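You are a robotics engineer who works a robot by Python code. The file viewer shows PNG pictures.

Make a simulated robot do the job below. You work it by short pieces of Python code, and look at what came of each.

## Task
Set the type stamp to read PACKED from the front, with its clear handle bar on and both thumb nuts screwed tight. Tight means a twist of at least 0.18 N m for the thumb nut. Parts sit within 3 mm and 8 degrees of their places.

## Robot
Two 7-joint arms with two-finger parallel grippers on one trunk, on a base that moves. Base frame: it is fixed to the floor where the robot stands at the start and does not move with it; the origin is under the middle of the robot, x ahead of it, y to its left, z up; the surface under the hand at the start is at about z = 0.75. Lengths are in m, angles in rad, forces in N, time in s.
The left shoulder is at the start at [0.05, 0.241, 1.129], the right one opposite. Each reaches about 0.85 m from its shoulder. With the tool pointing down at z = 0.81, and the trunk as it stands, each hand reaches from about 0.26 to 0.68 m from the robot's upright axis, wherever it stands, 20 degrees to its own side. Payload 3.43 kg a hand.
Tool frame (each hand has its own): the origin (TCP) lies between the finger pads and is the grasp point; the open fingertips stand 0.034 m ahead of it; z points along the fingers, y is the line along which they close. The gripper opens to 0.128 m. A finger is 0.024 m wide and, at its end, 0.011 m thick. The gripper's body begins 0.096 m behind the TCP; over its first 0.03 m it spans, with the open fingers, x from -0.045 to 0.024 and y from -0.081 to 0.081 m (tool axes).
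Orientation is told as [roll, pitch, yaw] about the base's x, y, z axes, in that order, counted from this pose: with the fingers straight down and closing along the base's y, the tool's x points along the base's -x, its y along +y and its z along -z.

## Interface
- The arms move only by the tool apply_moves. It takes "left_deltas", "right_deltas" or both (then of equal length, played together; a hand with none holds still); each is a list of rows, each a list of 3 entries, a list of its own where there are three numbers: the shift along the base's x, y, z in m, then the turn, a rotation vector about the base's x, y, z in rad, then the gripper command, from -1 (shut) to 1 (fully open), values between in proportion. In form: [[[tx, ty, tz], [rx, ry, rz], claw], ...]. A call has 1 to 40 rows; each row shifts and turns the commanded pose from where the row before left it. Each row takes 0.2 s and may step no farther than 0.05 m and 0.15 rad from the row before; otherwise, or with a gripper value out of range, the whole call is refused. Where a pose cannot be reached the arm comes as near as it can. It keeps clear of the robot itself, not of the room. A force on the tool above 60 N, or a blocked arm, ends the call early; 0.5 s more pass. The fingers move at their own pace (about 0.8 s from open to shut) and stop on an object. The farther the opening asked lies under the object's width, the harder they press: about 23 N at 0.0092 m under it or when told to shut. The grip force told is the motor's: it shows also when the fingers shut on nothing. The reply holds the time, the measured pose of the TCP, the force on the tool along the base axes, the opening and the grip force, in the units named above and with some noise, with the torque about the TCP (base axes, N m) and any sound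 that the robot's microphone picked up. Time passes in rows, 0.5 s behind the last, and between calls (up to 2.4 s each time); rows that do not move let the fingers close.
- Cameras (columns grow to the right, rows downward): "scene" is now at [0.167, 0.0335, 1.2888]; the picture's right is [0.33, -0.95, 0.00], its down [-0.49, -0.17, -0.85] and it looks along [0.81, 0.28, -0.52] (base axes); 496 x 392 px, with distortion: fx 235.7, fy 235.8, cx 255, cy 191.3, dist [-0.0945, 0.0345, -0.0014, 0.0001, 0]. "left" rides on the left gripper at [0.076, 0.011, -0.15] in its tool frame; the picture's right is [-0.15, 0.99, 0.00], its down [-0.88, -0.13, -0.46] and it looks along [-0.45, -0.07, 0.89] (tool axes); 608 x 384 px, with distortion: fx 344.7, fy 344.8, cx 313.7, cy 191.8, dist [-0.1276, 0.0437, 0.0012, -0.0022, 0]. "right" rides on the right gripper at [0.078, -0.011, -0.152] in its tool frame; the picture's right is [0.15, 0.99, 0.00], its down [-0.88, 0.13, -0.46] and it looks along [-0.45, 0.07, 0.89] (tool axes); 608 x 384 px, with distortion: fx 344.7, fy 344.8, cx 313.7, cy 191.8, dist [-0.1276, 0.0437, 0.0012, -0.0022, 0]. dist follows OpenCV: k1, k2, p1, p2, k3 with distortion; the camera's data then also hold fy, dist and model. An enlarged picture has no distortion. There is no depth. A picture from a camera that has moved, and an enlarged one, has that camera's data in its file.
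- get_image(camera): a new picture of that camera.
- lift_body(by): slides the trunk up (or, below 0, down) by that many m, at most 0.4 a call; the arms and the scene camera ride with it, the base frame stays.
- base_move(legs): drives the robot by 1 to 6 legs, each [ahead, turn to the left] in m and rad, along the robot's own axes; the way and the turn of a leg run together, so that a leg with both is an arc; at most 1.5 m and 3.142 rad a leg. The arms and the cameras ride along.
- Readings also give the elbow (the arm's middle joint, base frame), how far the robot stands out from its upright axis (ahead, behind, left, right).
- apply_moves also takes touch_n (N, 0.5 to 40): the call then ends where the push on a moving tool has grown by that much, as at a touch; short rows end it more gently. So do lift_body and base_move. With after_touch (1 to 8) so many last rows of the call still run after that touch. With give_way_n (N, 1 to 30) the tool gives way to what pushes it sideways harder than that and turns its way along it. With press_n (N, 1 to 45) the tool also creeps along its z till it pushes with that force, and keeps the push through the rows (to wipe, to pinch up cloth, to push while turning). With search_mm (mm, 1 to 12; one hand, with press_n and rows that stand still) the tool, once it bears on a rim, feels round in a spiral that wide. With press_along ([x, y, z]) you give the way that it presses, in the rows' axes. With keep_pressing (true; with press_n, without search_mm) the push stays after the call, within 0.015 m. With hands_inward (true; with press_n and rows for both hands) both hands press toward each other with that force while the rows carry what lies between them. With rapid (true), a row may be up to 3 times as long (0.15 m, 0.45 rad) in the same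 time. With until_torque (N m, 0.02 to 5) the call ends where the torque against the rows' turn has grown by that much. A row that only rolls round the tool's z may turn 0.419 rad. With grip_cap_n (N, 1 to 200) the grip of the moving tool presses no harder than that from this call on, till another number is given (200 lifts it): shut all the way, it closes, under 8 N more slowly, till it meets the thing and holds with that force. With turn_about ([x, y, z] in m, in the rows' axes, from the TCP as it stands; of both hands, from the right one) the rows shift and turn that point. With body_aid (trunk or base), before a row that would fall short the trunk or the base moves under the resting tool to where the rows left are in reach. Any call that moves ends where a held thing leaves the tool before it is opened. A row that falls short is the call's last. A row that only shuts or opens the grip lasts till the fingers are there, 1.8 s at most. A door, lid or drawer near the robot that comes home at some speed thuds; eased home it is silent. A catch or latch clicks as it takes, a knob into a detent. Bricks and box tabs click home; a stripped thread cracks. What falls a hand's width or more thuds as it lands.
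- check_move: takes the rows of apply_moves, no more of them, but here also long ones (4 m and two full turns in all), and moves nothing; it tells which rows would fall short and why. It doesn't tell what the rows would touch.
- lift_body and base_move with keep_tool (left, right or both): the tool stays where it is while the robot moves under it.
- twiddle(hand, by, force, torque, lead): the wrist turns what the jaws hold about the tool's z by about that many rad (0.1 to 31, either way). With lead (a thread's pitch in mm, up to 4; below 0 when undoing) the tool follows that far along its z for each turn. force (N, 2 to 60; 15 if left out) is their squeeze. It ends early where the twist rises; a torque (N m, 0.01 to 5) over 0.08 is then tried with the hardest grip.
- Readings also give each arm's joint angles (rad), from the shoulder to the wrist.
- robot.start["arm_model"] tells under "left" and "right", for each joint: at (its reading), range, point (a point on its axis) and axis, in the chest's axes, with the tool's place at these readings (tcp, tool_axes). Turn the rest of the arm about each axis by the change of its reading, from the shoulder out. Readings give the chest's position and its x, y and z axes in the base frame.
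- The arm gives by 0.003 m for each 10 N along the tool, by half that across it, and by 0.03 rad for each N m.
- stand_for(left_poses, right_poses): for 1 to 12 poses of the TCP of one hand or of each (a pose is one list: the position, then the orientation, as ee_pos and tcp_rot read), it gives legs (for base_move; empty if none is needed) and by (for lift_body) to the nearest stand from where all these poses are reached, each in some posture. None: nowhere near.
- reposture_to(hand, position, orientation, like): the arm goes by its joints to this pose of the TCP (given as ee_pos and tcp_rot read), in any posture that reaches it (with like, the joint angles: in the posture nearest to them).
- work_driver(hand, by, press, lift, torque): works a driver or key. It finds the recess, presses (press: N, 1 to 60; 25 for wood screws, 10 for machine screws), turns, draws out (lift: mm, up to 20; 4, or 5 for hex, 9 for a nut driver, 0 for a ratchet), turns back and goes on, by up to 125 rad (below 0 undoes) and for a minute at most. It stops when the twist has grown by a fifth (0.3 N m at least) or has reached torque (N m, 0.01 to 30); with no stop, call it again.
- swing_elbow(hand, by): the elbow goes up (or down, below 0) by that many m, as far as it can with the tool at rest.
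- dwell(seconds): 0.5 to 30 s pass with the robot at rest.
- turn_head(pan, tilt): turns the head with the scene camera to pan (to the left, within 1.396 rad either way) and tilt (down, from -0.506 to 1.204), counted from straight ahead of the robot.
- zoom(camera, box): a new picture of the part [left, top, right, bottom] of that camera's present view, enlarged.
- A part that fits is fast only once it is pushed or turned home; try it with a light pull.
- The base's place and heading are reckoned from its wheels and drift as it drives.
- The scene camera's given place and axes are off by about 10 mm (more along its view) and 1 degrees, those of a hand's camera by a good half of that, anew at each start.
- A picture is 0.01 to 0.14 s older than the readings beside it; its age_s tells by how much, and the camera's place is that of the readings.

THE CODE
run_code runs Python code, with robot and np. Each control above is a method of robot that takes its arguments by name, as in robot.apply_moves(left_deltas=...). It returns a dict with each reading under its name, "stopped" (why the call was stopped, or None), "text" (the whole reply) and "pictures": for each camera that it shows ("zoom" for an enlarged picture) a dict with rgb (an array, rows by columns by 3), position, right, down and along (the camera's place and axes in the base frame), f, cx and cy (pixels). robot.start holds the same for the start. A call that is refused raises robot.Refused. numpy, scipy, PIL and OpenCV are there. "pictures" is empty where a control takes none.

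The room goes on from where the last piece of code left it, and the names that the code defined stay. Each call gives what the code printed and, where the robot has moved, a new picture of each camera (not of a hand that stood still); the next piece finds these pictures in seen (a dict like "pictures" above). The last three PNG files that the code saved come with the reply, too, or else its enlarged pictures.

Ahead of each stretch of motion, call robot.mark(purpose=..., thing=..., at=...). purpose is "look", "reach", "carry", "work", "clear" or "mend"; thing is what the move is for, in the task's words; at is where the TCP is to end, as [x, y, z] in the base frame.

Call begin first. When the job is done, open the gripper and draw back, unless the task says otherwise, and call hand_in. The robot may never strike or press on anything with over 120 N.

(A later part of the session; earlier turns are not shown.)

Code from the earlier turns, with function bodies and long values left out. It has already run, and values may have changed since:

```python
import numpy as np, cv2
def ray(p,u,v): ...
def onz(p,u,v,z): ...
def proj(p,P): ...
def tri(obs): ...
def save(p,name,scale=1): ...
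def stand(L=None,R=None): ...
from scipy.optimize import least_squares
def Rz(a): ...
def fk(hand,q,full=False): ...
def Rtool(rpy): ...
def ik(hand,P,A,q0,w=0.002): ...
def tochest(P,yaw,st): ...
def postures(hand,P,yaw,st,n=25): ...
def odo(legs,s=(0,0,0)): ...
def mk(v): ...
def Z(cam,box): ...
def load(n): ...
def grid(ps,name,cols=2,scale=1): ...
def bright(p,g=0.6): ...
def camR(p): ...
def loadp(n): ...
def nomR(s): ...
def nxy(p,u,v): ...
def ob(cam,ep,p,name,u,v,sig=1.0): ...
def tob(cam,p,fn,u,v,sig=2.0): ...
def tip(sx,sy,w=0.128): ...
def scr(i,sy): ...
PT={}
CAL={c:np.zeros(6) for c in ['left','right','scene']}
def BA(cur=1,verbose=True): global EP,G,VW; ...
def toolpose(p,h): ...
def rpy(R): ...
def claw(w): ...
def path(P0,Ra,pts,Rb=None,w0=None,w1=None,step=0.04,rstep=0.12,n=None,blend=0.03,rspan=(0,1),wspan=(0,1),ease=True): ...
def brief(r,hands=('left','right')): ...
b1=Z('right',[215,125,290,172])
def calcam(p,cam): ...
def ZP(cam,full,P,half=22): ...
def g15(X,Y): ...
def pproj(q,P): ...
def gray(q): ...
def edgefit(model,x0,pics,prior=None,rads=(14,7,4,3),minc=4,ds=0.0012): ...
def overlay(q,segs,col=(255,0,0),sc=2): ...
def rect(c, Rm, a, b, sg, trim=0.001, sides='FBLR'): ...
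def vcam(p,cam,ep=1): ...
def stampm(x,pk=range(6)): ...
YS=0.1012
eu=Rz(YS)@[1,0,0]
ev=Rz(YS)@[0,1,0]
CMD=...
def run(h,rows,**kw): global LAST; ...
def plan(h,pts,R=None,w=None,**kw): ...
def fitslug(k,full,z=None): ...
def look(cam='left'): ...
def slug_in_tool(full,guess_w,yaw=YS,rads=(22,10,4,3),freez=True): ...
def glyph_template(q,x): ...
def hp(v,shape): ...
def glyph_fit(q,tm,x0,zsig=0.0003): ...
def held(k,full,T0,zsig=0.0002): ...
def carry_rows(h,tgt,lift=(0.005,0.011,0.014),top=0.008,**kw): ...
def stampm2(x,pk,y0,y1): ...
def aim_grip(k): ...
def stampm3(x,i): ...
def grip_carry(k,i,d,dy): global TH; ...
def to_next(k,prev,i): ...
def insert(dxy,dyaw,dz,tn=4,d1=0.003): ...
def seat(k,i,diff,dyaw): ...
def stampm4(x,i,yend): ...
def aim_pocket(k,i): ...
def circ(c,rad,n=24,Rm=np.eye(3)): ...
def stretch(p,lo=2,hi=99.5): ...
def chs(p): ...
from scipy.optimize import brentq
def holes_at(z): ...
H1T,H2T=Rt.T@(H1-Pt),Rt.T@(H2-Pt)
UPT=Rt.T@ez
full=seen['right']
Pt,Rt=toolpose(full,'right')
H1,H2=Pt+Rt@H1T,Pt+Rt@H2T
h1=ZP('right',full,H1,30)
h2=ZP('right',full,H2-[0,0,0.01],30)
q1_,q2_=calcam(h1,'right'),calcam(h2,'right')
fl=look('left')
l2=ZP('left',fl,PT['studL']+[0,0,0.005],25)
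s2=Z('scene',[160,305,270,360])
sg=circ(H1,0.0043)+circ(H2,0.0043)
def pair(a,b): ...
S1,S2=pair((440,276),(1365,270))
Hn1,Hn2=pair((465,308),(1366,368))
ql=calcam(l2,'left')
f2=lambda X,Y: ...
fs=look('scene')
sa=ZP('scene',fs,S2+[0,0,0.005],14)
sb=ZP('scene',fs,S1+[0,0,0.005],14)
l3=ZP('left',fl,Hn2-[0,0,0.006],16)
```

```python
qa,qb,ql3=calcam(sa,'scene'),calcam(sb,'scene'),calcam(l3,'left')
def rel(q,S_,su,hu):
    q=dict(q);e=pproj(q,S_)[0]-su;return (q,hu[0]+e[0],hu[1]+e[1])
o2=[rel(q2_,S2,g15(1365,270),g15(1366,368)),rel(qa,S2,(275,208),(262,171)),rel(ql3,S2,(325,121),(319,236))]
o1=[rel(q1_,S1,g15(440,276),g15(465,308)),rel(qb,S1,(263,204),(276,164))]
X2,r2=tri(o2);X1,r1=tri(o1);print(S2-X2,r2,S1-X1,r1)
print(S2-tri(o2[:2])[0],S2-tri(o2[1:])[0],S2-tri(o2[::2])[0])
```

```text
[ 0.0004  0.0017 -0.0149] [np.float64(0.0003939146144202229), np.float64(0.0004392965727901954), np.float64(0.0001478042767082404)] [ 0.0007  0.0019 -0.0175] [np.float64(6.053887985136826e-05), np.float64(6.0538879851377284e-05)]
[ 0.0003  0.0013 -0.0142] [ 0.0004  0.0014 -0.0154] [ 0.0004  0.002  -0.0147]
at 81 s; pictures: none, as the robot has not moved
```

```python
P0=CMD['right'][0].copy()
rows=[[[0.0006,0.0016,-0.004],[0,0,0.0],-1]]+[[[0,0,-0.005],[0,0,0],-1]]*5
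robot.mark(purpose='carry',thing='clear handle bar',at=(P0+[0.0006,0.0016,-0.025]).tolist())
r=run('right',rows,touch_n=4);brief(r,['right'])
if r['stopped']: CMD['right'][0][:2]=P0[:2]+[0.0006,0.0016]
full=look('right');Pt,Rt=toolpose(full,'right');print(Pt,Pt+Rt@H1T,Pt+Rt@H2T)
fl=look('left');fs=look('scene')
grid([ZP('right',full,S1-[0,0,0.01],30),bright(ZP('right',full,S2-[0,0,0.01],30),0.7),ZP('left',fl,S2-[0,0,0.01],20),Z('scene',[160,305,270,360])],'a.png',scale=1.2)
```

```text
t 82.6 stopped stopped in row 6 (right hand): the force on the tool changed by as much as was asked; the commanded pose now lies on the row's line, as far along as the tool got
right [0.4818, 0.3574, 0.8457] [0.004, -0.167, 1.67] F [-0.6, 1.4, 0.9] T [-0.01, -0.01, -0.02] w 0.0266 g 22.8 q [1.471, 0.382, -1.658, 2.093, 1.356, -1.36, 0.489]
["right joints allow a turn about the tool's z of: [2.793, -3.491]", "stopped in row 6 (right hand): the force on the tool changed by as much as was asked; the commanded pose now lies on the row's line, as far along as the tool got"] chest [0.1802, 0.2214, 1.1318]
[0.4836 0.3585 0.8467] [0.49   0.2922 0.7866] [0.4762 0.4315 0.786 ]
at 83 s; pictures: scene, right, a.png
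```

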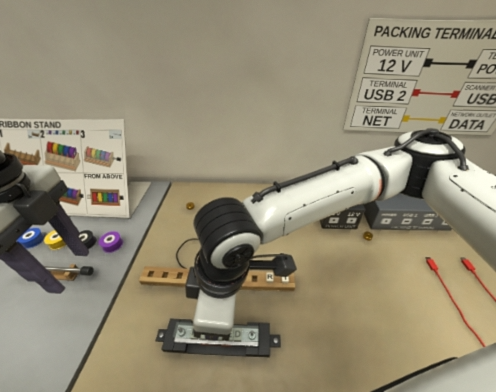

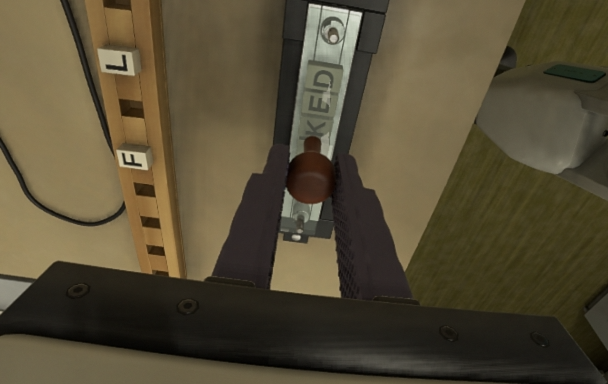

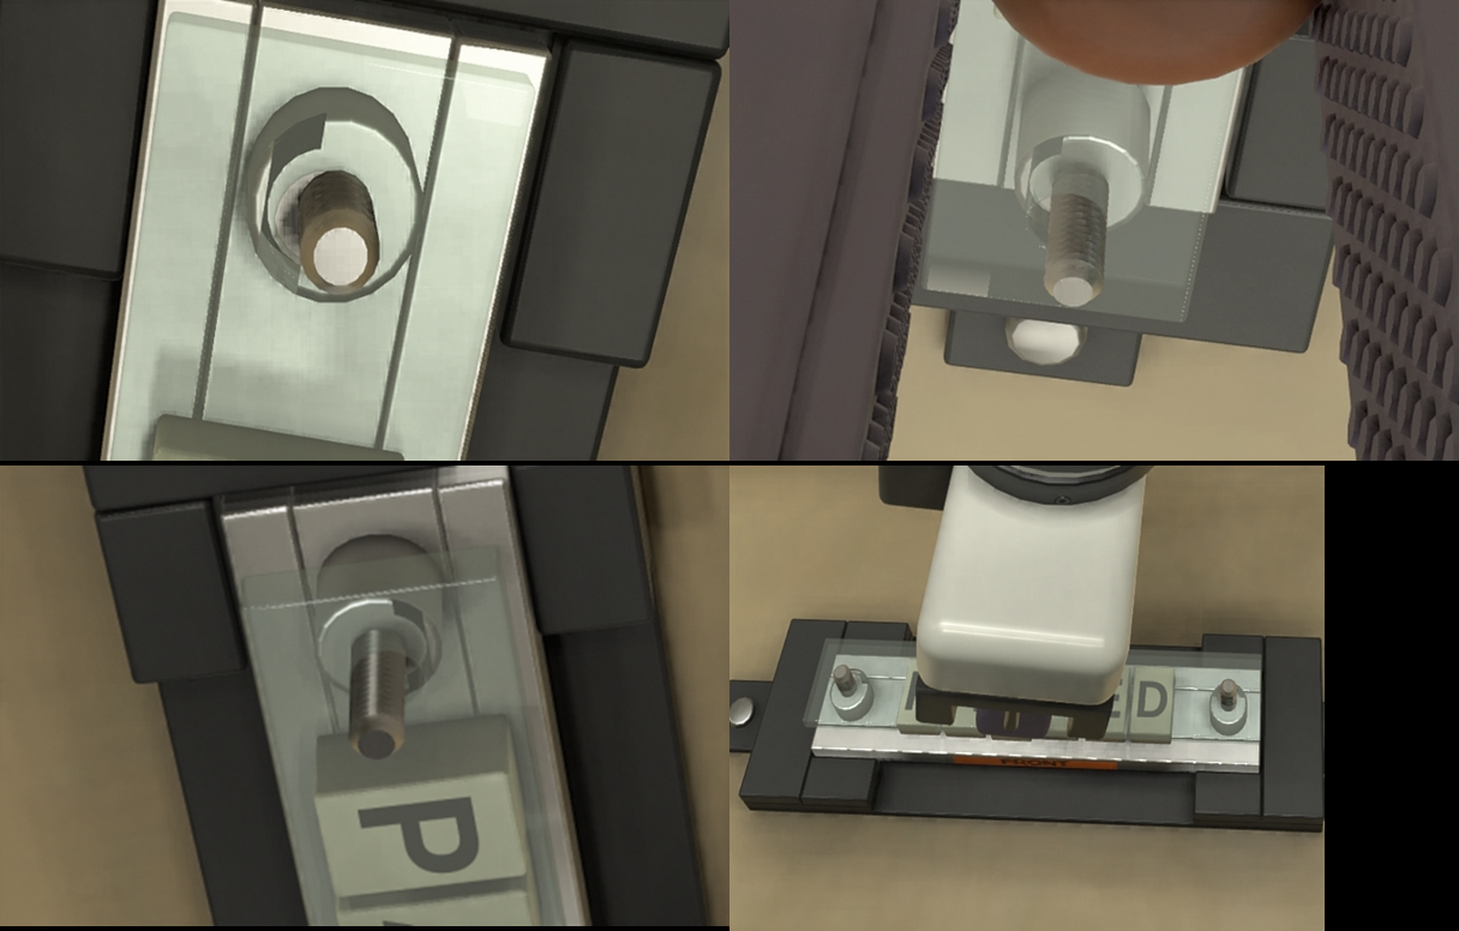

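```python
qn=calcam(b1,'right');vs=np.array([onz(qn,u,v,0.7615) for u,v in [(221,190),(236,148),(272,118),(322,116),(366,137),(398,170),(409,216),(393,257),(356,285),(309,289),(265,272),(232,236)]])
cn=vs.mean(0);an=np.arctan2(*(vs-cn)[:,[1,0]].T);ph=np.angle(np.exp(12j*an).mean())/12;print(cn,np.linalg.norm(vs-cn,axis=1),ph)
# a flat faces the direction ph+15 deg (mod 30 deg); the fingers close along yaw+90 deg
cands=ph+np.pi/12+np.arange(-3,4)*np.pi/6;yn=float(cands[np.argmin(abs(cands-0.15))]);print(yn)
N2=cn.copy();tgt=np.array([N2[0],N2[1],0.83])
P0=CMD['right'][0].copy();zt=CMD['right'][1][:,2]
robot.mark(purpose='clear',thing='clear handle bar',at=(P0-zt*0.06).tolist())
r=run('right',[[[0,0,0],[0,0,0],claw(0.046)]])
rows=plan('right',[P0-zt*0.075,[tgt[0]-0.03,tgt[1]+0.02,0.91],tgt],Rtool([0,0,yn]),rspan=(0.12,0.88),step=0.045,rstep=0.14,blend=0.04)
print(len(rows),robot.check_move(right_deltas=rows)['text'])
robot.mark(purpose='reach',thing='first thumb nut',at=tgt.tolist())
r=run('right',rows);brief(r,['right'])
```

```text
[ 0.7975 -0.0058  0.7615] [0.0135 0.0135 0.0138 0.0133 0.0129 0.0133 0.0136 0.0135 0.0136 0.0134 0.0133 0.0134] 0.25141693986025593
-0.010382447938893535
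22 every row is in reach
t 87.9 stopped None
right [0.7982, -0.0071, 0.829] [0.0, 0.001, -0.008] F [-0.8, -0.4, 0.3] T [-0.01, -0.02, -0.03] w 0.0464 g 0.1 q [1.435, 1.215, -1.599, 1.478, 1.539, -1.414, 0.705]
["right joints allow a turn about the tool's z of: [2.269, -3.665]"] chest [0.1807, 0.2213, 1.1314]
at 88 s; pictures: scene, right
```

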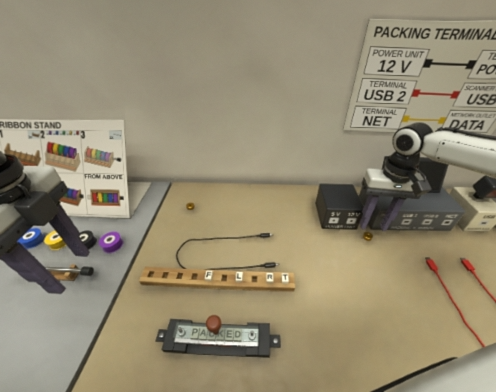

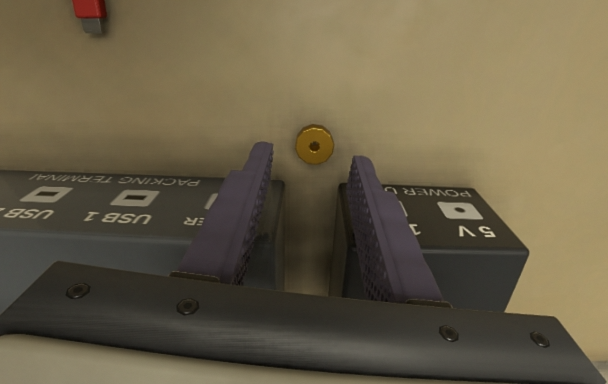

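```python
full=seen['right'];V6=full;Pt,Rt=toolpose(full,'right');print(Pt,rpy(Rt))
n1=ZP('right',full,N2,30);fs=look('scene');n2=ZP('scene',fs,N2-[0,0,0.005],10)
grid([bright(n1,0.7),bright(n2,0.7)],'a.png',scale=1.5)
```

```text
[ 0.7994 -0.0065  0.83  ] [ 0.0021  0.0007 -0.0087]
at 88 s; pictures: a.png
```

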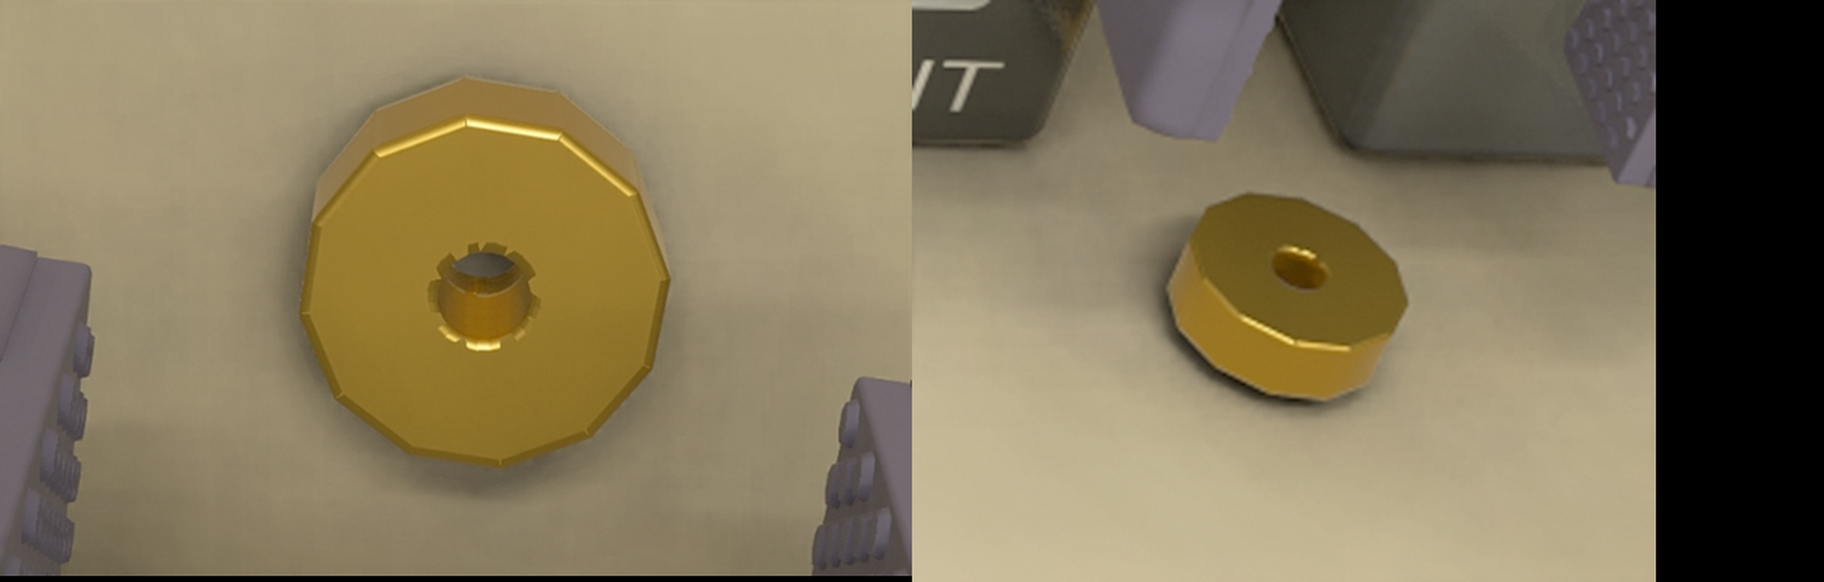

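```python
qn=calcam(n1,'right')
top=[(466,119),(561,134),(637,192),(671,278),(654,370),(591,437),(501,466),(408,452),(336,398),(301,313),(316,223),(376,152)]
bot=[(467,77),(559,92),(376,108)]
for z in [0.757,0.759,0.761,0.763]:
    vs=np.array([onz(qn,*g15(*t),z) for t in top]);cn=vs.mean(0);an=np.arctan2(*(vs-cn)[:,[1,0]].T);ph=np.angle(np.exp(12j*an).mean())/12
    hs=[brentq(lambda h:pproj(qn,vs[i]-[0,0,h])[0,1]-g15(*b)[1],0,0.03) for i,b in zip([0,1,11],bot)]
    print(z,cn,np.linalg.norm(vs-cn,axis=1).mean(),ph,hs)
ob('right',1,n1,'nut2t',*pproj(qn,cn)[0],1.0);ob('scene',1,n2,'nut2t',(1300-912)/1.5,269/1.5,3)
tob('right',n1,tip(1,-1,0.0464),*g15(91,265),1.5);tob('right',n1,tip(1,1,0.0464),*g15(858,378),1.5)
BA(verbose=False);print(CAL['right'],PT['nut2t'],PT['hole1'],PT['tcorner'])
```

```text
0.757 [ 0.7992 -0.0039  0.757 ] 0.01368005937657861 0.2415043775883736 [0.010889548523395586, 0.010756323584294908, 0.01112313846657886]
0.759 [ 0.7985 -0.004   0.759 ] 0.013561063255161458 0.24150437758837232 [0.010794825686133066, 0.010662759605380937, 0.01102638374506299]
0.761 [ 0.7978 -0.0041  0.761 ] 0.01344206713374431 0.2415043775883746 [0.010700102848870841, 0.010569195626466821, 0.010929629023547868]
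0.763 [ 0.7971 -0.0042  0.763 ] 0.013323071012327145 0.24150437758837265 [0.010605380011609189, 0.01047563164755357, 0.010832874302032846]
[ 0.0001  0.0043 -0.0039  0.0002 -0.0004 -0.0057] [ 0.7964 -0.0045  0.7643] [0.8588 0.214  0.7534] [0.3355 0.5967 0.7481]
at 88 s; pictures: none, as the robot has not moved
```

```python
NR=0.013/np.cos(np.pi/12)
def nutm(x,sides=range(12),rad=NR):
    c=x[:3];P=[c+rad*np.array([np.cos(x[3]+k*np.pi/6),np.sin(x[3]+k*np.pi/6),0]) for k in range(13)]
    return [(P[k]*0.9+P[k+1]*0.1,P[k]*0.1+P[k+1]*0.9,0,c) for k in sides]
qn=calcam(n1,'right')
def nut_from(q,pts):
    def f(z):
        vs=np.array([onz(q,*t,z) for t in pts]);return vs
    z=brentq(lambda z:np.linalg.norm(f(z)-f(z).mean(0),axis=1).mean()-NR,0.7,0.9);vs=f(z);cn=vs.mean(0);an=np.arctan2(*(vs-cn)[:,[1,0]].T)
    return cn,np.angle(np.exp(12j*an).mean())/12
cn,ph=nut_from(qn,[g15(*t) for t in top]);T=Rt.T@(cn-Pt)
dy=(ph+np.pi/12-rpy(Rt)[2]+np.pi/12)%(np.pi/6)-np.pi/12;print(cn,ph,T,dy)
NG=np.array([0,0,0.027]);d=Rt@(T-NG);tgt=CMD['right'][0]+d
robot.mark(purpose='reach',thing='first thumb nut',at=tgt.tolist())
r=run('right',plan('right',[tgt],Rz(dy)@CMD['right'][1],n=4)+[[[0,0,0],[0,0,0],-1]]);brief(r,['right'])
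full=look('right');Pt,Rt=toolpose(full,'right');print(Rt.T@(cn-Pt))
n3=ZP('right',full,Pt+Rt@NG,34);q=calcam(n3,'right')
grid([overlay(bright(q,0.7),nutm(np.r_[Pt+Rt@NG,rpy(Rt)[2]+np.pi/12]),sc=1),bright(q,0.7)],'a.png',scale=1.5)
```

```text
[ 0.798  -0.0041  0.7608] 0.24179856405503566 [0.0014 0.0022 0.0692] -0.011335056276763955
t 90.0 stopped None
right [0.7967, -0.0035, 0.7893] [0.0, 0.001, -0.026] F [0.5, -0.7, 0.3] T [0.0, -0.01, 0.0] w 0.0246 g 23.1 q [1.349, 1.185, -1.614, 1.449, 1.517, -1.314, 0.728]
["right joints allow a turn about the tool's z of: [2.269, -3.665]"] chest [0.1806, 0.2213, 1.1314]
[ 0.0011 -0.0004  0.0285]
at 90 s; pictures: scene, right, a.png
```

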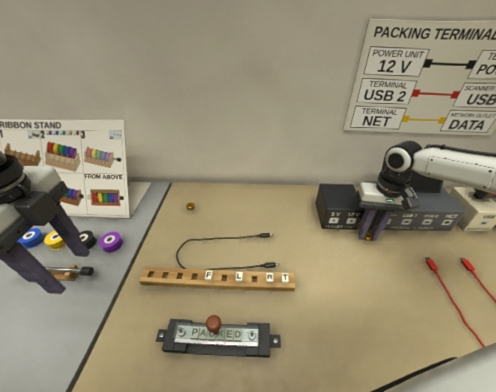

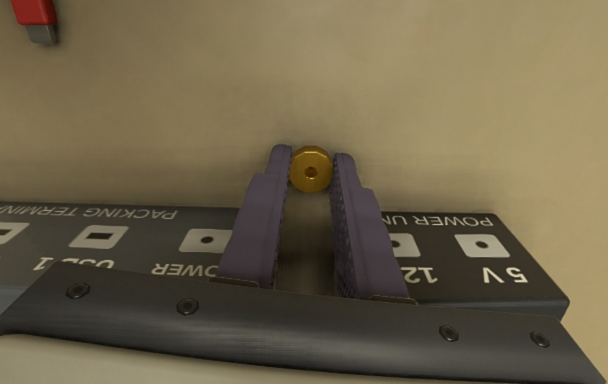

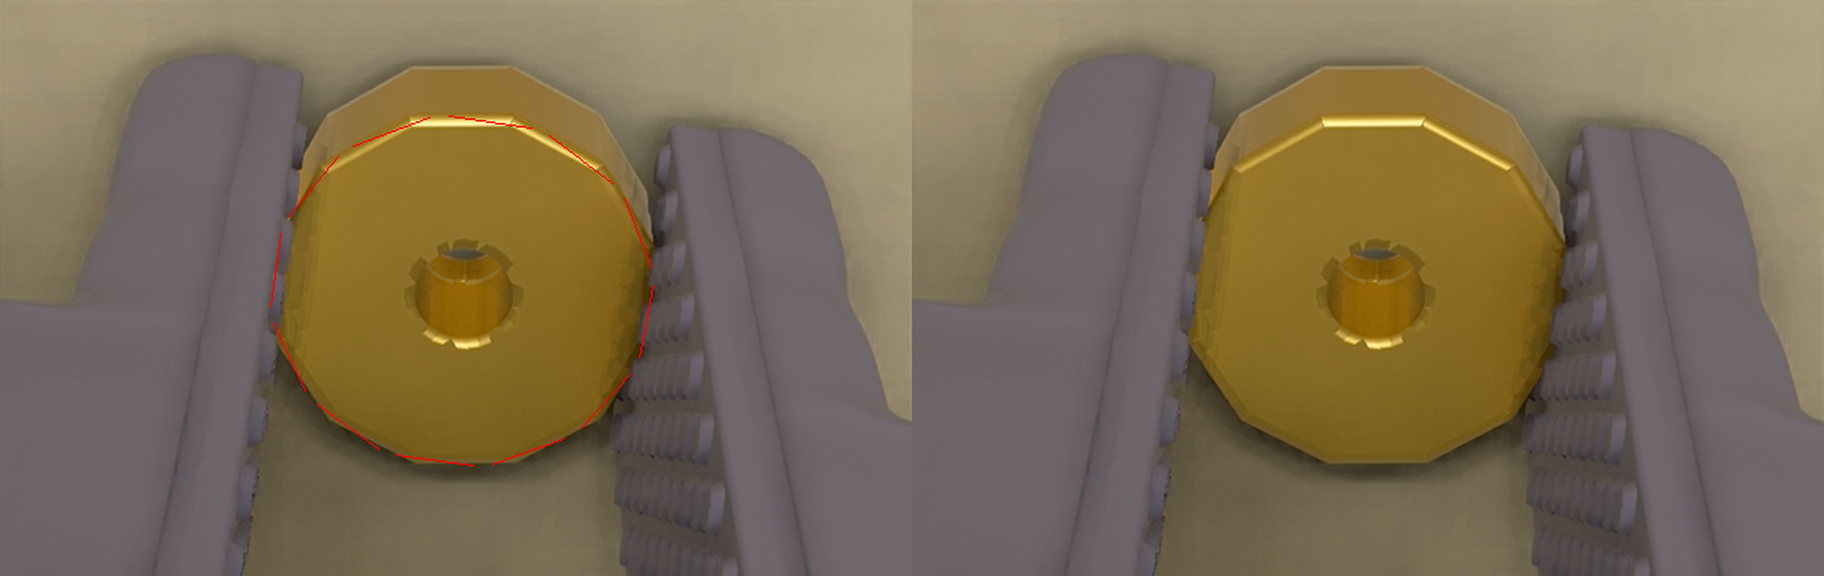

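```python
def nut_pnp(q,pts,idx,x0):
    def f(x):
        P=np.array([x[:3]+NR*np.array([np.cos(x[3]+k*np.pi/6),np.sin(x[3]+k*np.pi/6),0]) for k in idx])
        return (pproj(q,P)-np.array(pts)).ravel()
    s=least_squares(f,x0,x_scale=0.001);return s.x,np.sqrt(np.mean(s.fun**2))
pts=[g15(*t) for t in [(1322,117),(1425,117),(1514,165),(1514,417),(1428,463),(1331,463),(1243,417),(1235,165)]]
v0=onz(q,*pts[0],cn[2])-cn;v1=onz(q,*pts[1],cn[2])-cn;sg=int(np.sign(np.cross(v0,v1)[2]))
x,e=nut_pnp(q,pts,sg*np.array([0,1,2,5,6,7,8,11]),np.r_[cn,np.arctan2(v0[1],v0[0])]);NT=Rt.T@(x[:3]-Pt);print(x,e,NT)
SR=np.array([0.4875,0.2915,0.7962]);yp=0.1
Rp=Rtool([0,0,yp]);tgt=SR+[0,0,0.011+0.007]-Rp@NT;P0=CMD['right'][0].copy()
rows=plan('right',[P0+[-0.005,0,0.075],[tgt[0]+0.008,tgt[1]-0.012,tgt[2]+0.035],tgt],Rp,rspan=(0.15,0.85),step=0.045,blend=0.04)
print(tgt,len(rows),robot.check_move(right_deltas=rows)['text'])
robot.mark(purpose='carry',thing='first thumb nut',at=tgt.tolist())
r=run('right',rows);brief(r,['right'])
```

```text
[ 0.7984 -0.0036  0.7633 -2.7451] 0.7486462057536127 [0.0006 0.0001 0.026 ]
[0.4881 0.2915 0.8402] 15 every row is in reach
t 93.4 stopped None
right [0.489, 0.2908, 0.8396] [0.0, 0.002, 0.1] F [-0.2, -0.6, -1.0] T [0.0, 0.01, -0.03] w 0.0246 g 22.3 q [1.443, 0.473, -1.656, 2.176, 1.396, -1.518, 2.044]
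["right joints allow a turn about the tool's z of: [1.047, -5.061]"] chest [0.1798, 0.2204, 1.1322]
at 93 s; pictures: scene, right
```

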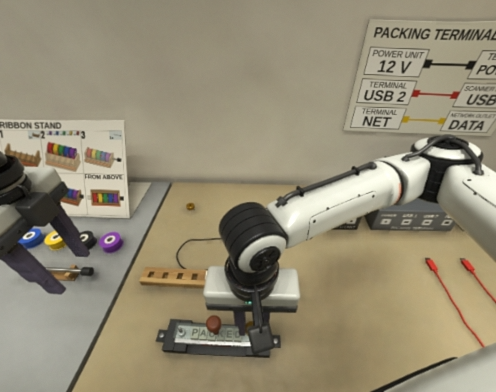

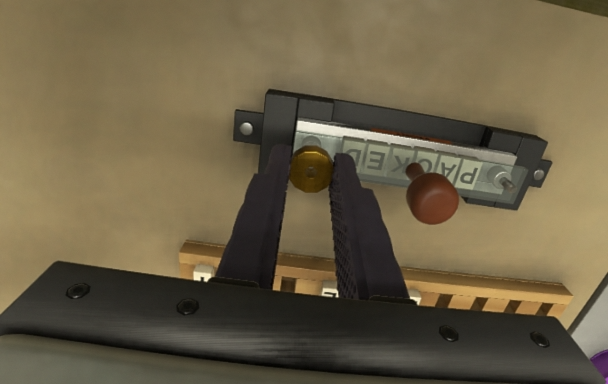

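```python
def framem(x,sel):
    c=x[:3];Rm=Rz(x[3]);P=lambda a,b:c+Rm@[a,b,0]
    D=dict(F1=(P(-0.0157,-0.079),P(-0.0157,-0.03)),F2=(P(-0.0157,0.03),P(-0.0157,0.079)),R=(P(-0.014,-0.0815),P(-0.003,-0.0815)),L=(P(-0.014,0.0815),P(0.014,0.0815)),B2=(P(0.0157,0.055),P(0.0157,0.079)))
    return [(D[k][0],D[k][1],1,c) for k in sel]
full=seen['right'];Pt,Rt=toolpose(full,'right');print(Pt,rpy(Rt))
SC2=np.array([0.4808,0.3612,0.7692])
m1=ZP('right',full,SC2-ev*0.078-eu*0.005,42);m2=ZP('right',full,SC2+ev*0.072,34);m3=ZP('right',full,Pt+Rt@NT,32)
qs=[calcam(m,'right') for m in (m1,m2)];sel=['F1','F2','R','L','B2']
xf,info=edgefit(lambda x:framem(x,sel),[*SC2,YS],qs,prior=np.array([1,1,0.001,1]),rads=(14,7,4,3));print(xf,info)
stR=xf[:3]+Rz(xf[3])@[0,-0.07,0.027];stL=xf[:3]+Rz(xf[3])@[0,0.07,0.027];nut=Pt+Rt@NT
ex=circ(stL,0.002)+circ(stR-[0,0,0.027],0.007)+circ(stL-[0,0,0.0165],0.007)
print('stud',stR,'nut',nut,stR-nut)
q3=calcam(m3,'right');xn=np.r_[nut,x[3]+0.126]
grid([overlay(bright(qq,0.7),framem(xf,sel)+ex,sc=1) for qq in qs]+[overlay(bright(q3,0.6),nutm(xn),sc=1)],'a.png',scale=1.5)
```

```text
[0.49   0.2905 0.8396] [-0.      0.0014  0.0971]
[0.4812 0.3593 0.7696 0.0968] {'n': 121, 'inl': 0.95, 'med': 0.28}
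stud [0.488  0.2896 0.7966] nut [0.4894 0.2905 0.8136] [-0.0014 -0.0008 -0.017 ]
at 93 s; pictures: a.png
```

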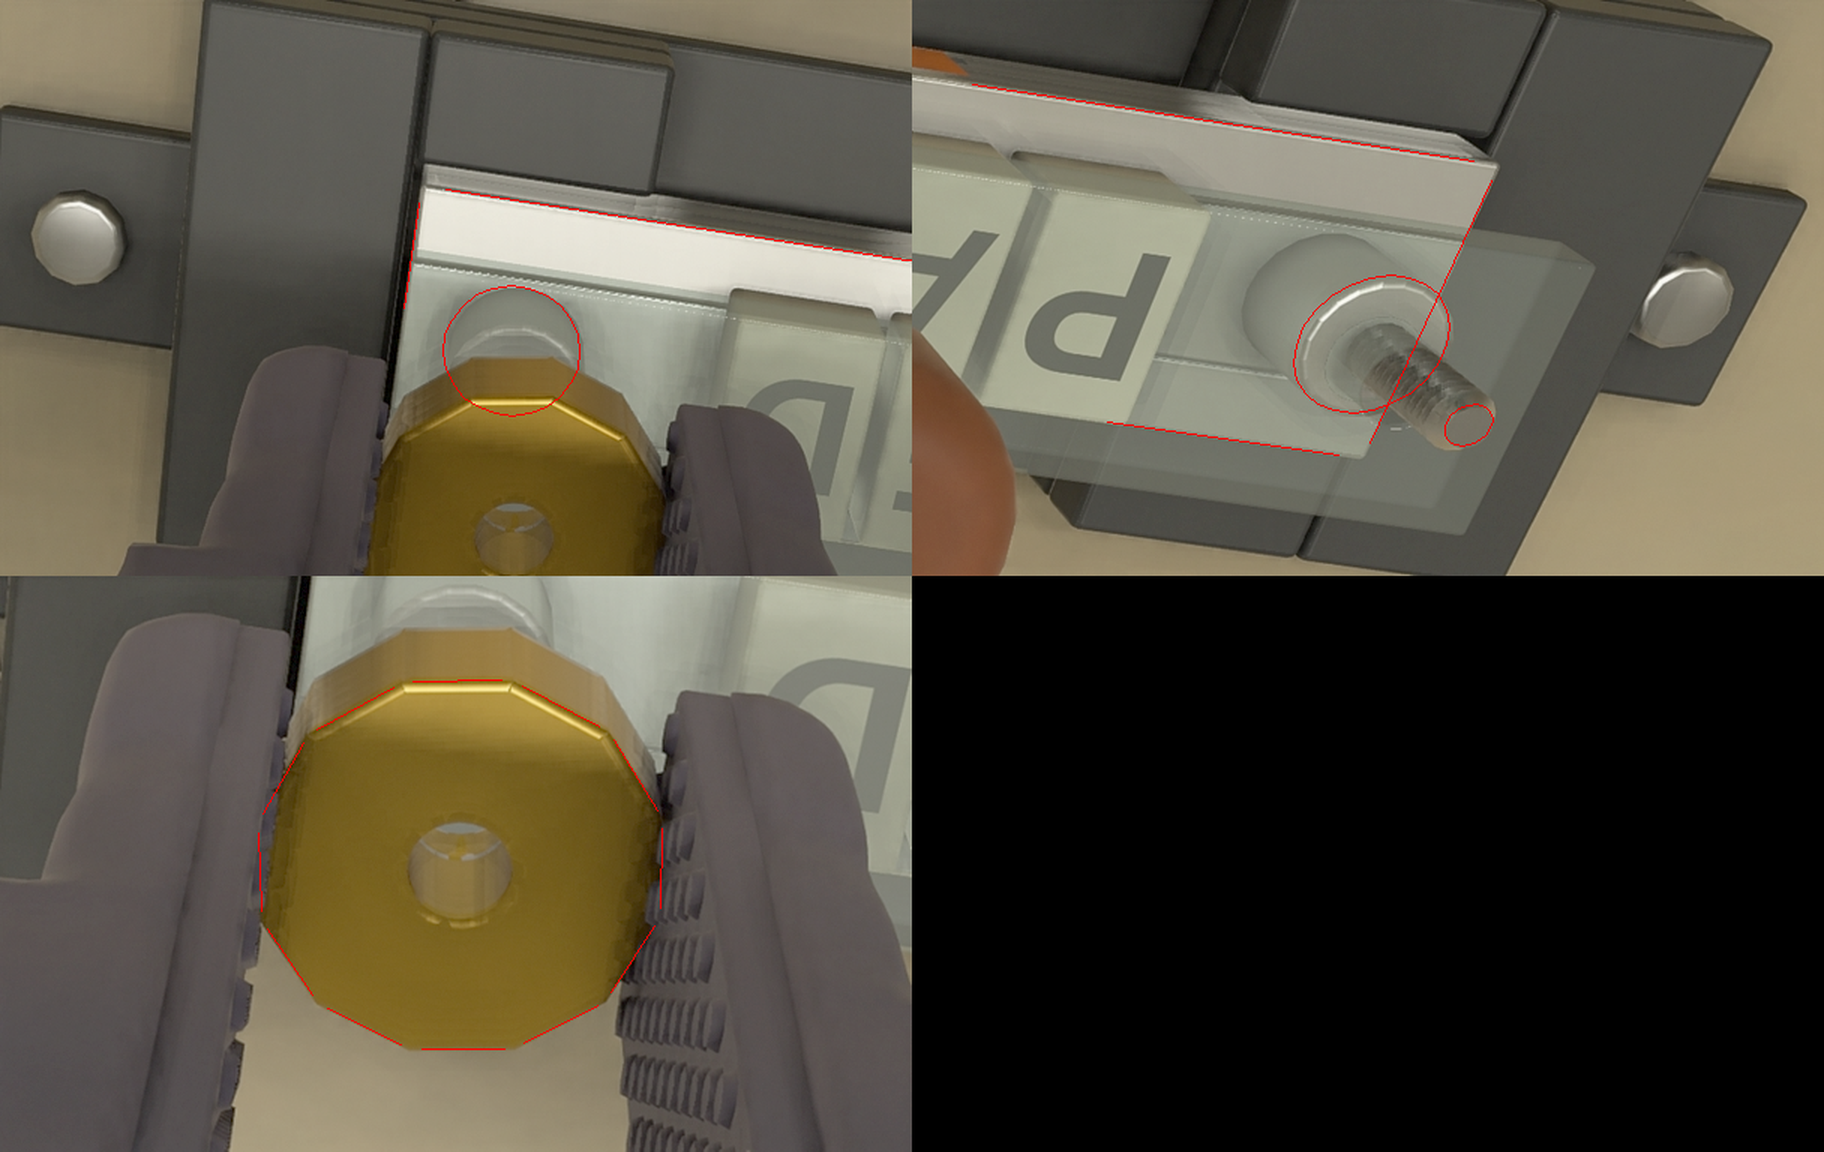

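```python
P0=CMD['right'][0].copy();dxy=np.array([-0.0015,-0.0008])
rows=[[[*dxy,-0.002],[0,0,0.0],-1]]+[[[0,0,-0.0025],[0,0,0],-1]]*5
robot.mark(purpose='carry',thing='first thumb nut',at=(P0+[*dxy,-0.009]).tolist())
r=run('right',rows,touch_n=3);brief(r,['right'])
if r['stopped']: CMD['right'][0][:2]=P0[:2]+dxy
def nutcheck(h,SCg,sel,side,NT_,save_='a.png'):
    full=look(h);Pt,Rt=toolpose(full,h)
    ms=[ZP(h,full,SCg+ev*a-eu*0.005,42) for a in side];qs=[calcam(m,h) for m in ms]
    xf,info=edgefit(lambda x:framem(x,sel),[*SCg,YS],qs,prior=np.array([1,1,0.001,1]),rads=(14,7,4,3))
    nut=Pt+Rt@NT_;sR=xf[:3]+Rz(xf[3])@[0,-0.07,0.027];sL=xf[:3]+Rz(xf[3])@[0,0.07,0.027];s=sR if np.linalg.norm(sR-nut)<np.linalg.norm(sL-nut) else sL
    print('frame',xf,info,'stud-nut',s-nut,'stud-axis',s-Pt)
    q3=calcam(ZP(h,full,nut,32),h)
    grid([overlay(bright(qq,0.7),framem(xf,sel),sc=1) for qq in qs]+[overlay(bright(q3,0.6),circ(nut,0.0135),sc=1)],save_,scale=1.2)
    return s-nut
nutcheck('right',SC2,sel,[-0.078,0.072],NT)
```

```text
t 94.7 stopped stopped in row 4 (right hand): the force on the tool changed by as much as was asked; the commanded pose now lies on the row's line, as far along as the tool got
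right [0.4869, 0.2898, 0.8358] [0.002, 0.002, 0.101] F [0.2, 0.0, 0.5] T [0.0, 0.0, -0.01] w 0.0246 g 23.3 q [1.433, 0.475, -1.663, 2.183, 1.381, -1.513, 2.049]
["right joints allow a turn about the tool's z of: [1.047, -5.061]", "stopped in row 4 (right hand): the force on the tool changed by as much as was asked; the commanded pose now lies on the row's line, as far along as the tool got"] chest [0.1797, 0.2203, 1.1322]
frame [0.4793 0.3598 0.7698 0.0985] {'n': 116, 'inl': 0.99, 'med': 0.25} stud-nut [ 0.0004  0.0006 -0.0131] stud-axis [-0.0003  0.0006 -0.039 ]
at 95 s; pictures: scene, right, a.png
```

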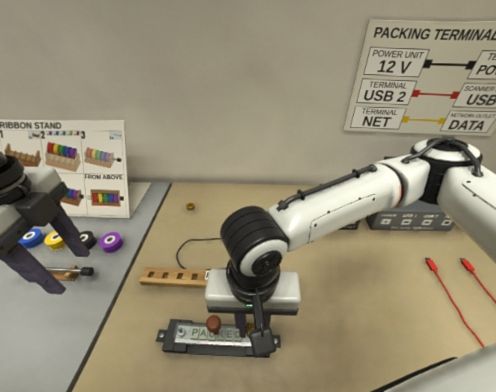

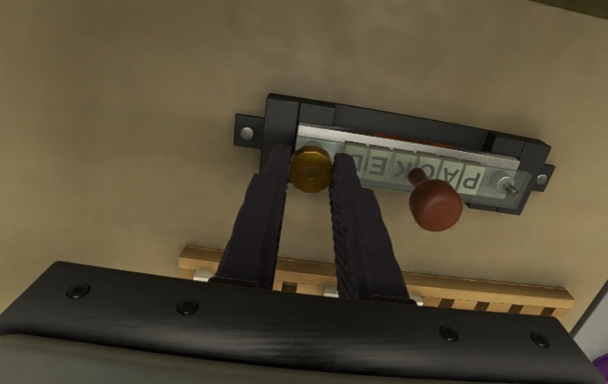

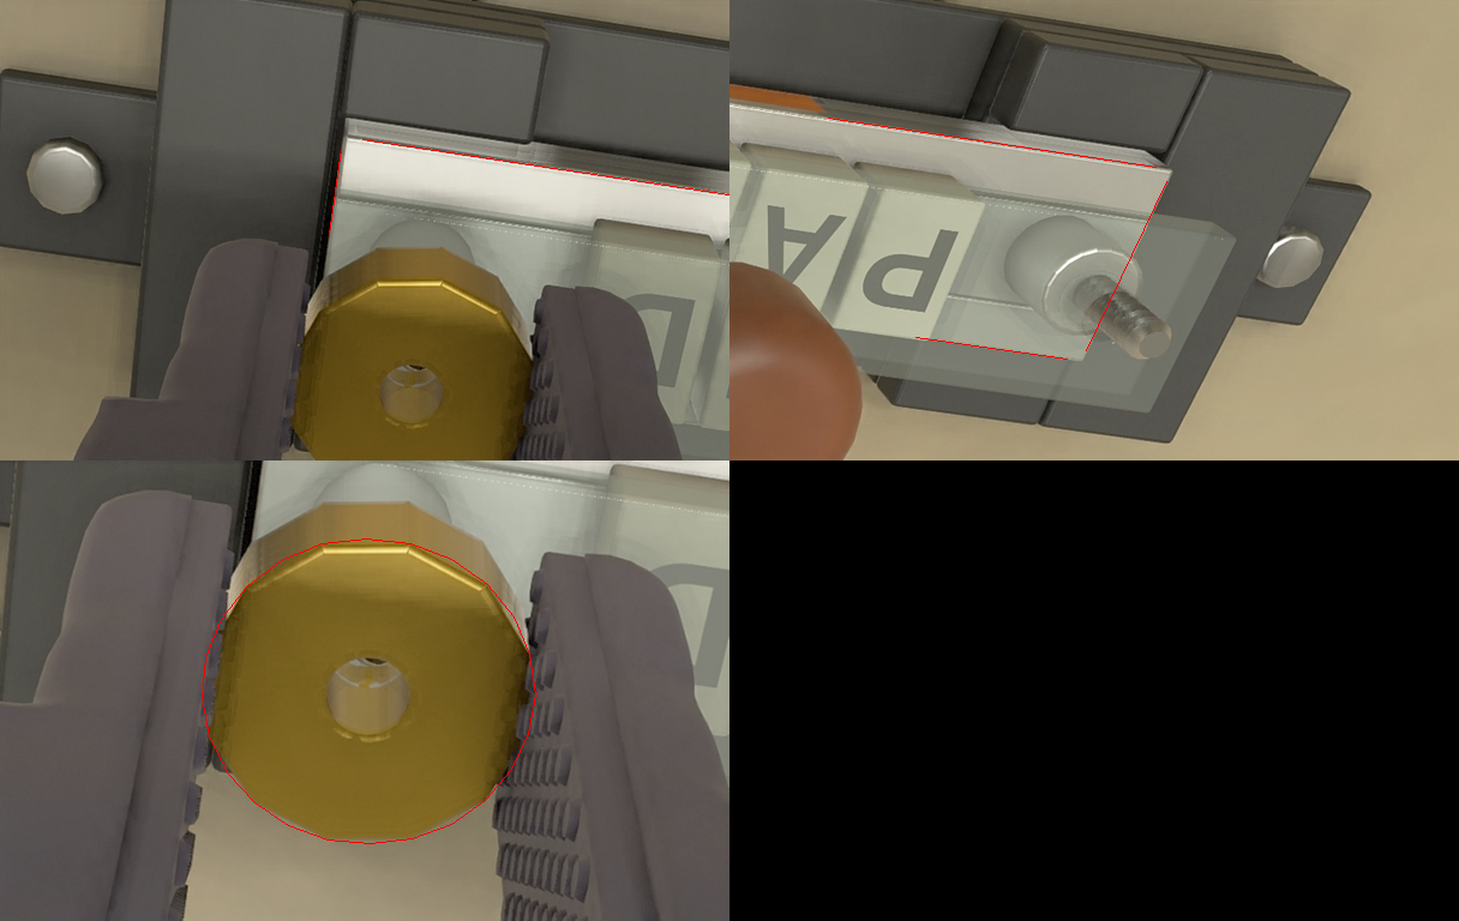

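```python
robot.mark(purpose='work',thing='first thumb nut',at=(CMD['right'][0]-[0,0,0.002]).tolist())
rows=[[[0.0002,0.0006,0],[0,0,0],-1]]+[[[0,0,0],[0,0,a],-1] for a in [0.25]+[0.4]*7+[0.09]]
r=run('right',rows,press_n=3);brief(r,['right'])
```

```text
t 97.3 stopped None
right [0.4873, 0.2904, 0.8287] [0.005, -0.002, -3.051] F [-1.1, -0.6, -0.5] T [-0.02, -0.03, -0.25] w 0.0252 g 23.4 q [1.534, 0.454, -1.782, 2.171, 1.417, -1.403, -1.07]
["right joints allow a turn about the tool's z of: [4.189, -1.92]"] chest [0.1797, 0.2204, 1.1322]
at 97 s; pictures: scene, right
```

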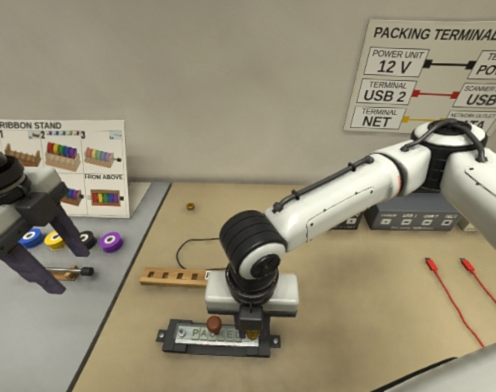

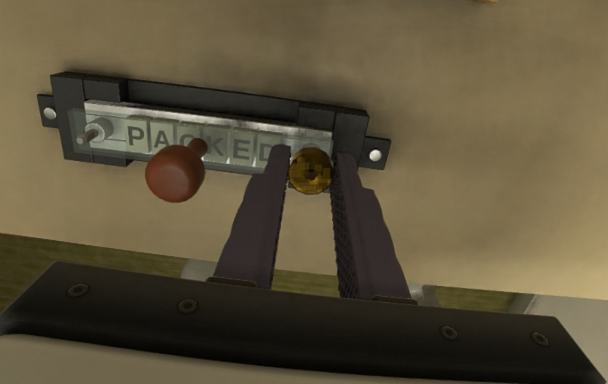

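```python
print(r['text'])
def framem2(x,sel):
    c=x[:3];Rm=Rz(x[3]);P=lambda a,b:c+Rm@[a,b,0]
    D=dict(B1=(P(0.0157,-0.079),P(0.0157,-0.03)),B2=(P(0.0157,0.03),P(0.0157,0.079)),R=(P(0.014,-0.0815),P(0.005,-0.0815)),L=(P(-0.014,0.0815),P(0.014,0.0815)),F2=(P(-0.0157,0.055),P(-0.0157,0.079)))
    return [(D[k][0],D[k][1],1,c) for k in sel]
full=look('right');Pt,Rt=toolpose(full,'right');print(Pt)
ms=[ZP('right',full,SC2+ev*a+eu*0.005,42) for a in (-0.078,0.072)];qs=[calcam(m,'right') for m in ms];sel2=['B1','B2','R','L','F2']
xf,info=edgefit(lambda x:framem2(x,sel2),[*SC2,YS],qs,prior=np.array([1,1,0.001,1]),rads=(20,10,4,3));sR=xf[:3]+Rz(xf[3])@[0,-0.07,0.027];print(xf,info,sR-Pt)
q3=calcam(ZP('right',full,Pt+Rt@NT,32),'right');fs=look('scene');s3=ZP('scene',fs,sR,14)
grid([overlay(bright(qq,0.7),framem2(xf,sel2),sc=1) for qq in qs]+[overlay(bright(q3,0.5),circ(Pt+Rt@NT,0.0135),sc=1),bright(s3,0.6)],'a.png',scale=1.4)
```

```text
time: 97.3
left_ee_pos: [0.4912, 0.6088, 0.9563]
left_tcp_rot: [0.003, 0.002, -1.478]
left_wrist_force: [-0.2, -0.2, 0.7]
left_ft_torque: [0.02, -0.01, -0.02]
left_width: 0.0597
left_gripper_force: 0.1
left_joint angles: [1.855, 0.855, -1.74, 1.855, 1.758, -1.562, -0.925]
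left_elbow: [0.2265, 0.7487, 1.1918]
right_ee_pos: [0.4873, 0.2904, 0.8287]
right_tcp_rot: [0.005, -0.002, -3.051]
right_wrist_force: [-1.1, -0.6, -0.5]
right_ft_torque: [-0.02, -0.03, -0.25]
right_width: 0.0252
right_gripper_force: 23.4
right_joint angles: [1.534, 0.454, -1.782, 2.171, 1.417, -1.403, -1.07]
right_elbow: [0.635, 0.0359, 1.118]
right joints allow a turn about the tool's z of: [4.189, -1.92]
trunk travel left (down, up): [-0.304, 0.097]
robot x, y, heading: [0.1788, 0.22, 0.428]
stands out: [0.513, 0.28, 0.528, 0.42]
chest position: [0.1797, 0.2204, 1.1322]
chest axes: [[0.9088, 0.4172, 0.0], [-0.4172, 0.9088, 0.0], [0.0, 0.0, 1.0]]
head pan, tilt: [-0.298, 0.679]
[0.4865 0.2906 0.8292]
[0.4795 0.3599 0.7701 0.1048] {'n': 107, 'inl': 0.79, 'med': 0.19} [ 0.0003 -0.0003 -0.0322]
at 97 s; pictures: a.png
```

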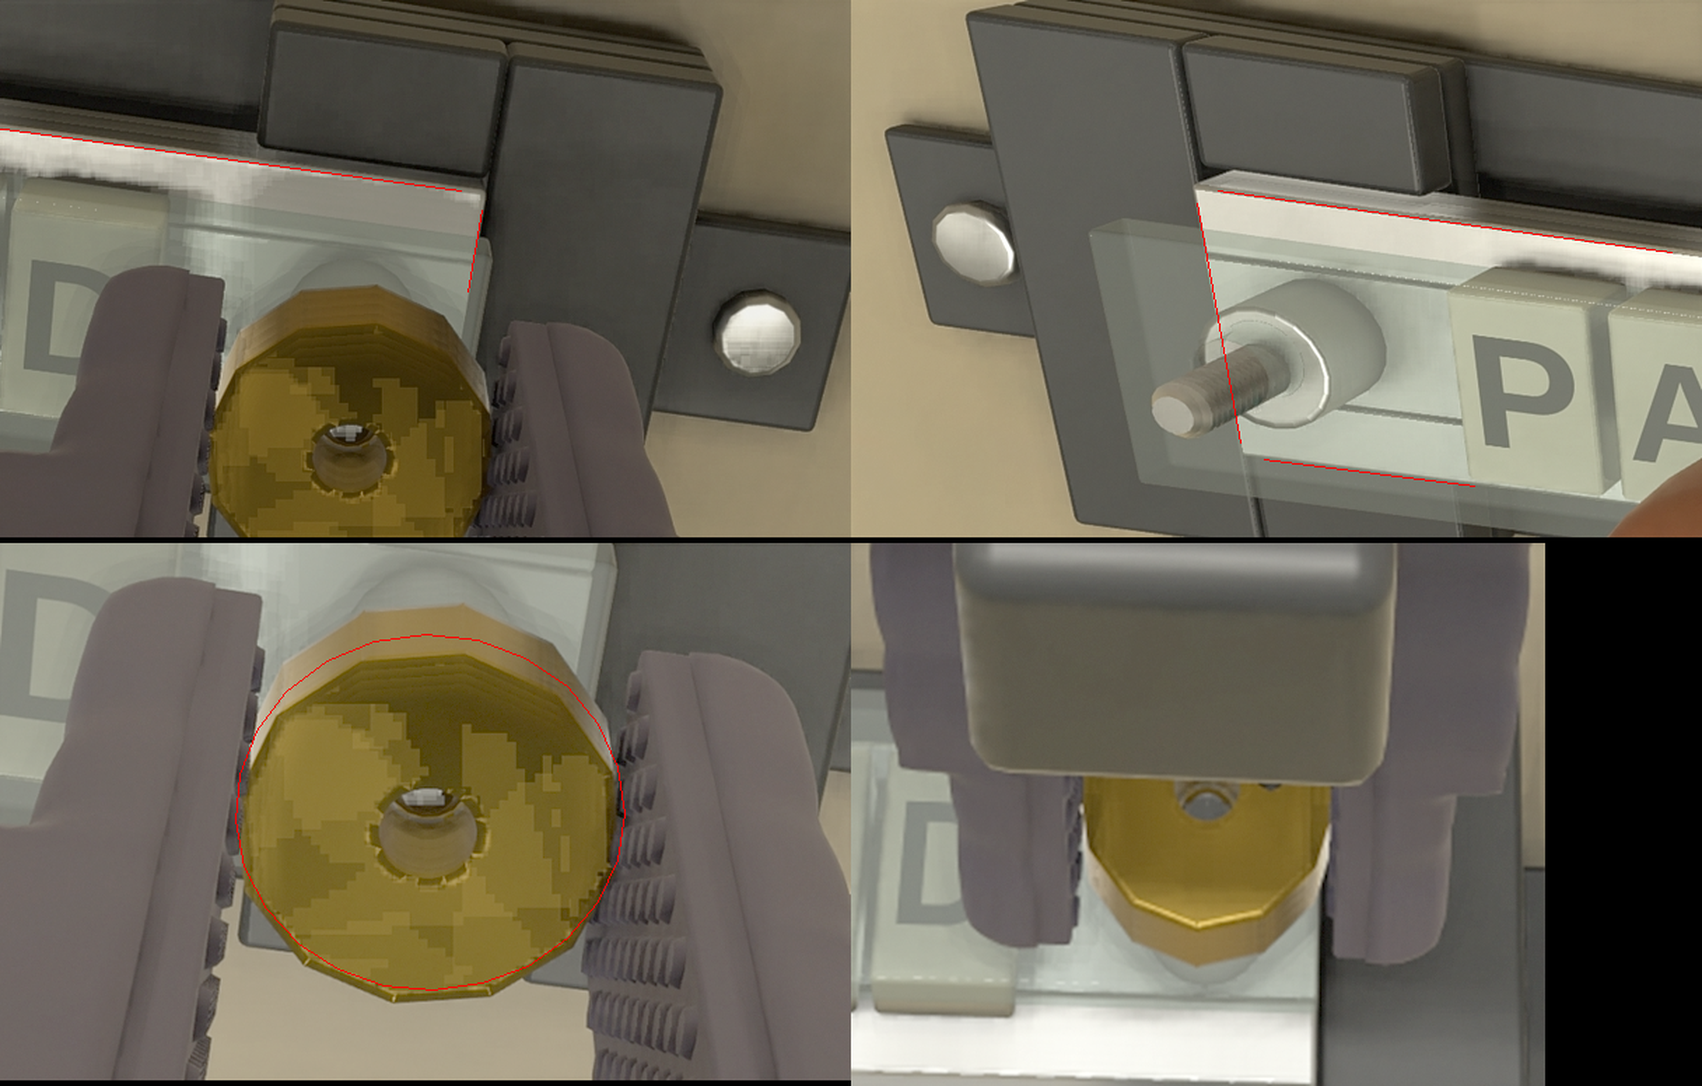

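```python
rows=[[[0,0,0],[0,0,-a],-1] for a in [0.15,0.25]+[0.35]*10+[0.1]]
r=run('right',rows,press_n=2.5,until_torque=0.42);brief(r,['right'])
```

```text
t 100.3 stopped None
right [0.4871, 0.2899, 0.8273] [0.002, -0.001, -0.76] F [0.4, -0.2, 3.0] T [-0.02, -0.01, 0.01] w 0.0244 g 23.1 q [1.18, 0.469, -1.449, 2.176, 1.246, -1.717, 2.854]
["right joints allow a turn about the tool's z of: [0.175, -5.934]"] chest [0.1796, 0.2203, 1.1323]
at 100 s; pictures: scene, right
```

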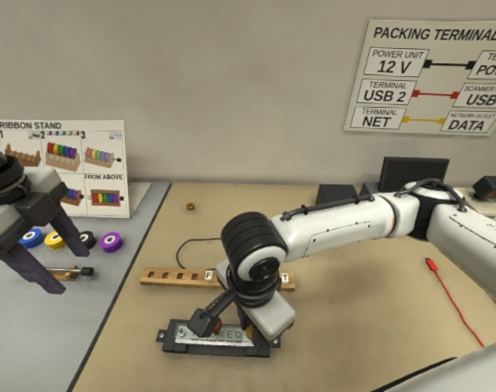

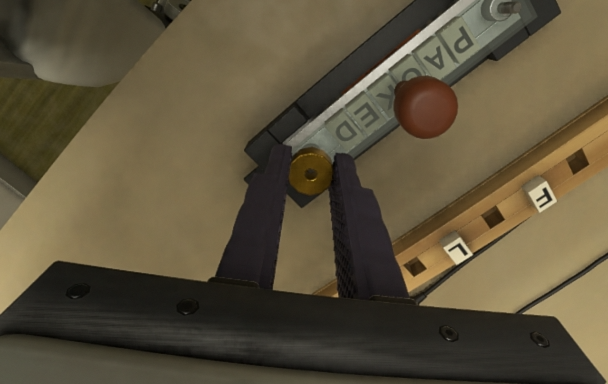

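```python
full=seen['right'];Pt,Rt=toolpose(full,'right');print(Pt)
q3=calcam(ZP('right',full,Pt+Rt@NT,32),'right');fs=look('scene');s3=ZP('scene',fs,sR,14)
m=calcam(ZP('right',full,SC2+ev*0.07,34),'right');m0=calcam(ZP('right',full,SC2-ev*0.06-eu*0.01,42),'right')
xf,info=edgefit(lambda x:framem(x,['F1','F2','L','B2']),[*SC2,YS],[m,m0],prior=np.array([1,1,0.001,1]),rads=(20,10,4,3));sR=xf[:3]+Rz(xf[3])@[0,-0.07,0.027];print(xf,info,sR-Pt)
grid([overlay(bright(q3,0.5),circ(Pt+Rt@NT,0.0135)+circ(sR,0.002),sc=1),bright(s3,0.6),overlay(m,framem(xf,['F1','F2','L','B2']),sc=1),overlay(m0,framem(xf,['F1','F2','L','R']),sc=1)],'a.png',scale=1.4)
```

```text
[0.4878 0.2895 0.8272]
[0.4804 0.3635 0.7671 0.1007] {'n': 77, 'inl': 0.87, 'med': 0.5} [-0.0004  0.0043 -0.0331]
at 100 s; pictures: a.png
```

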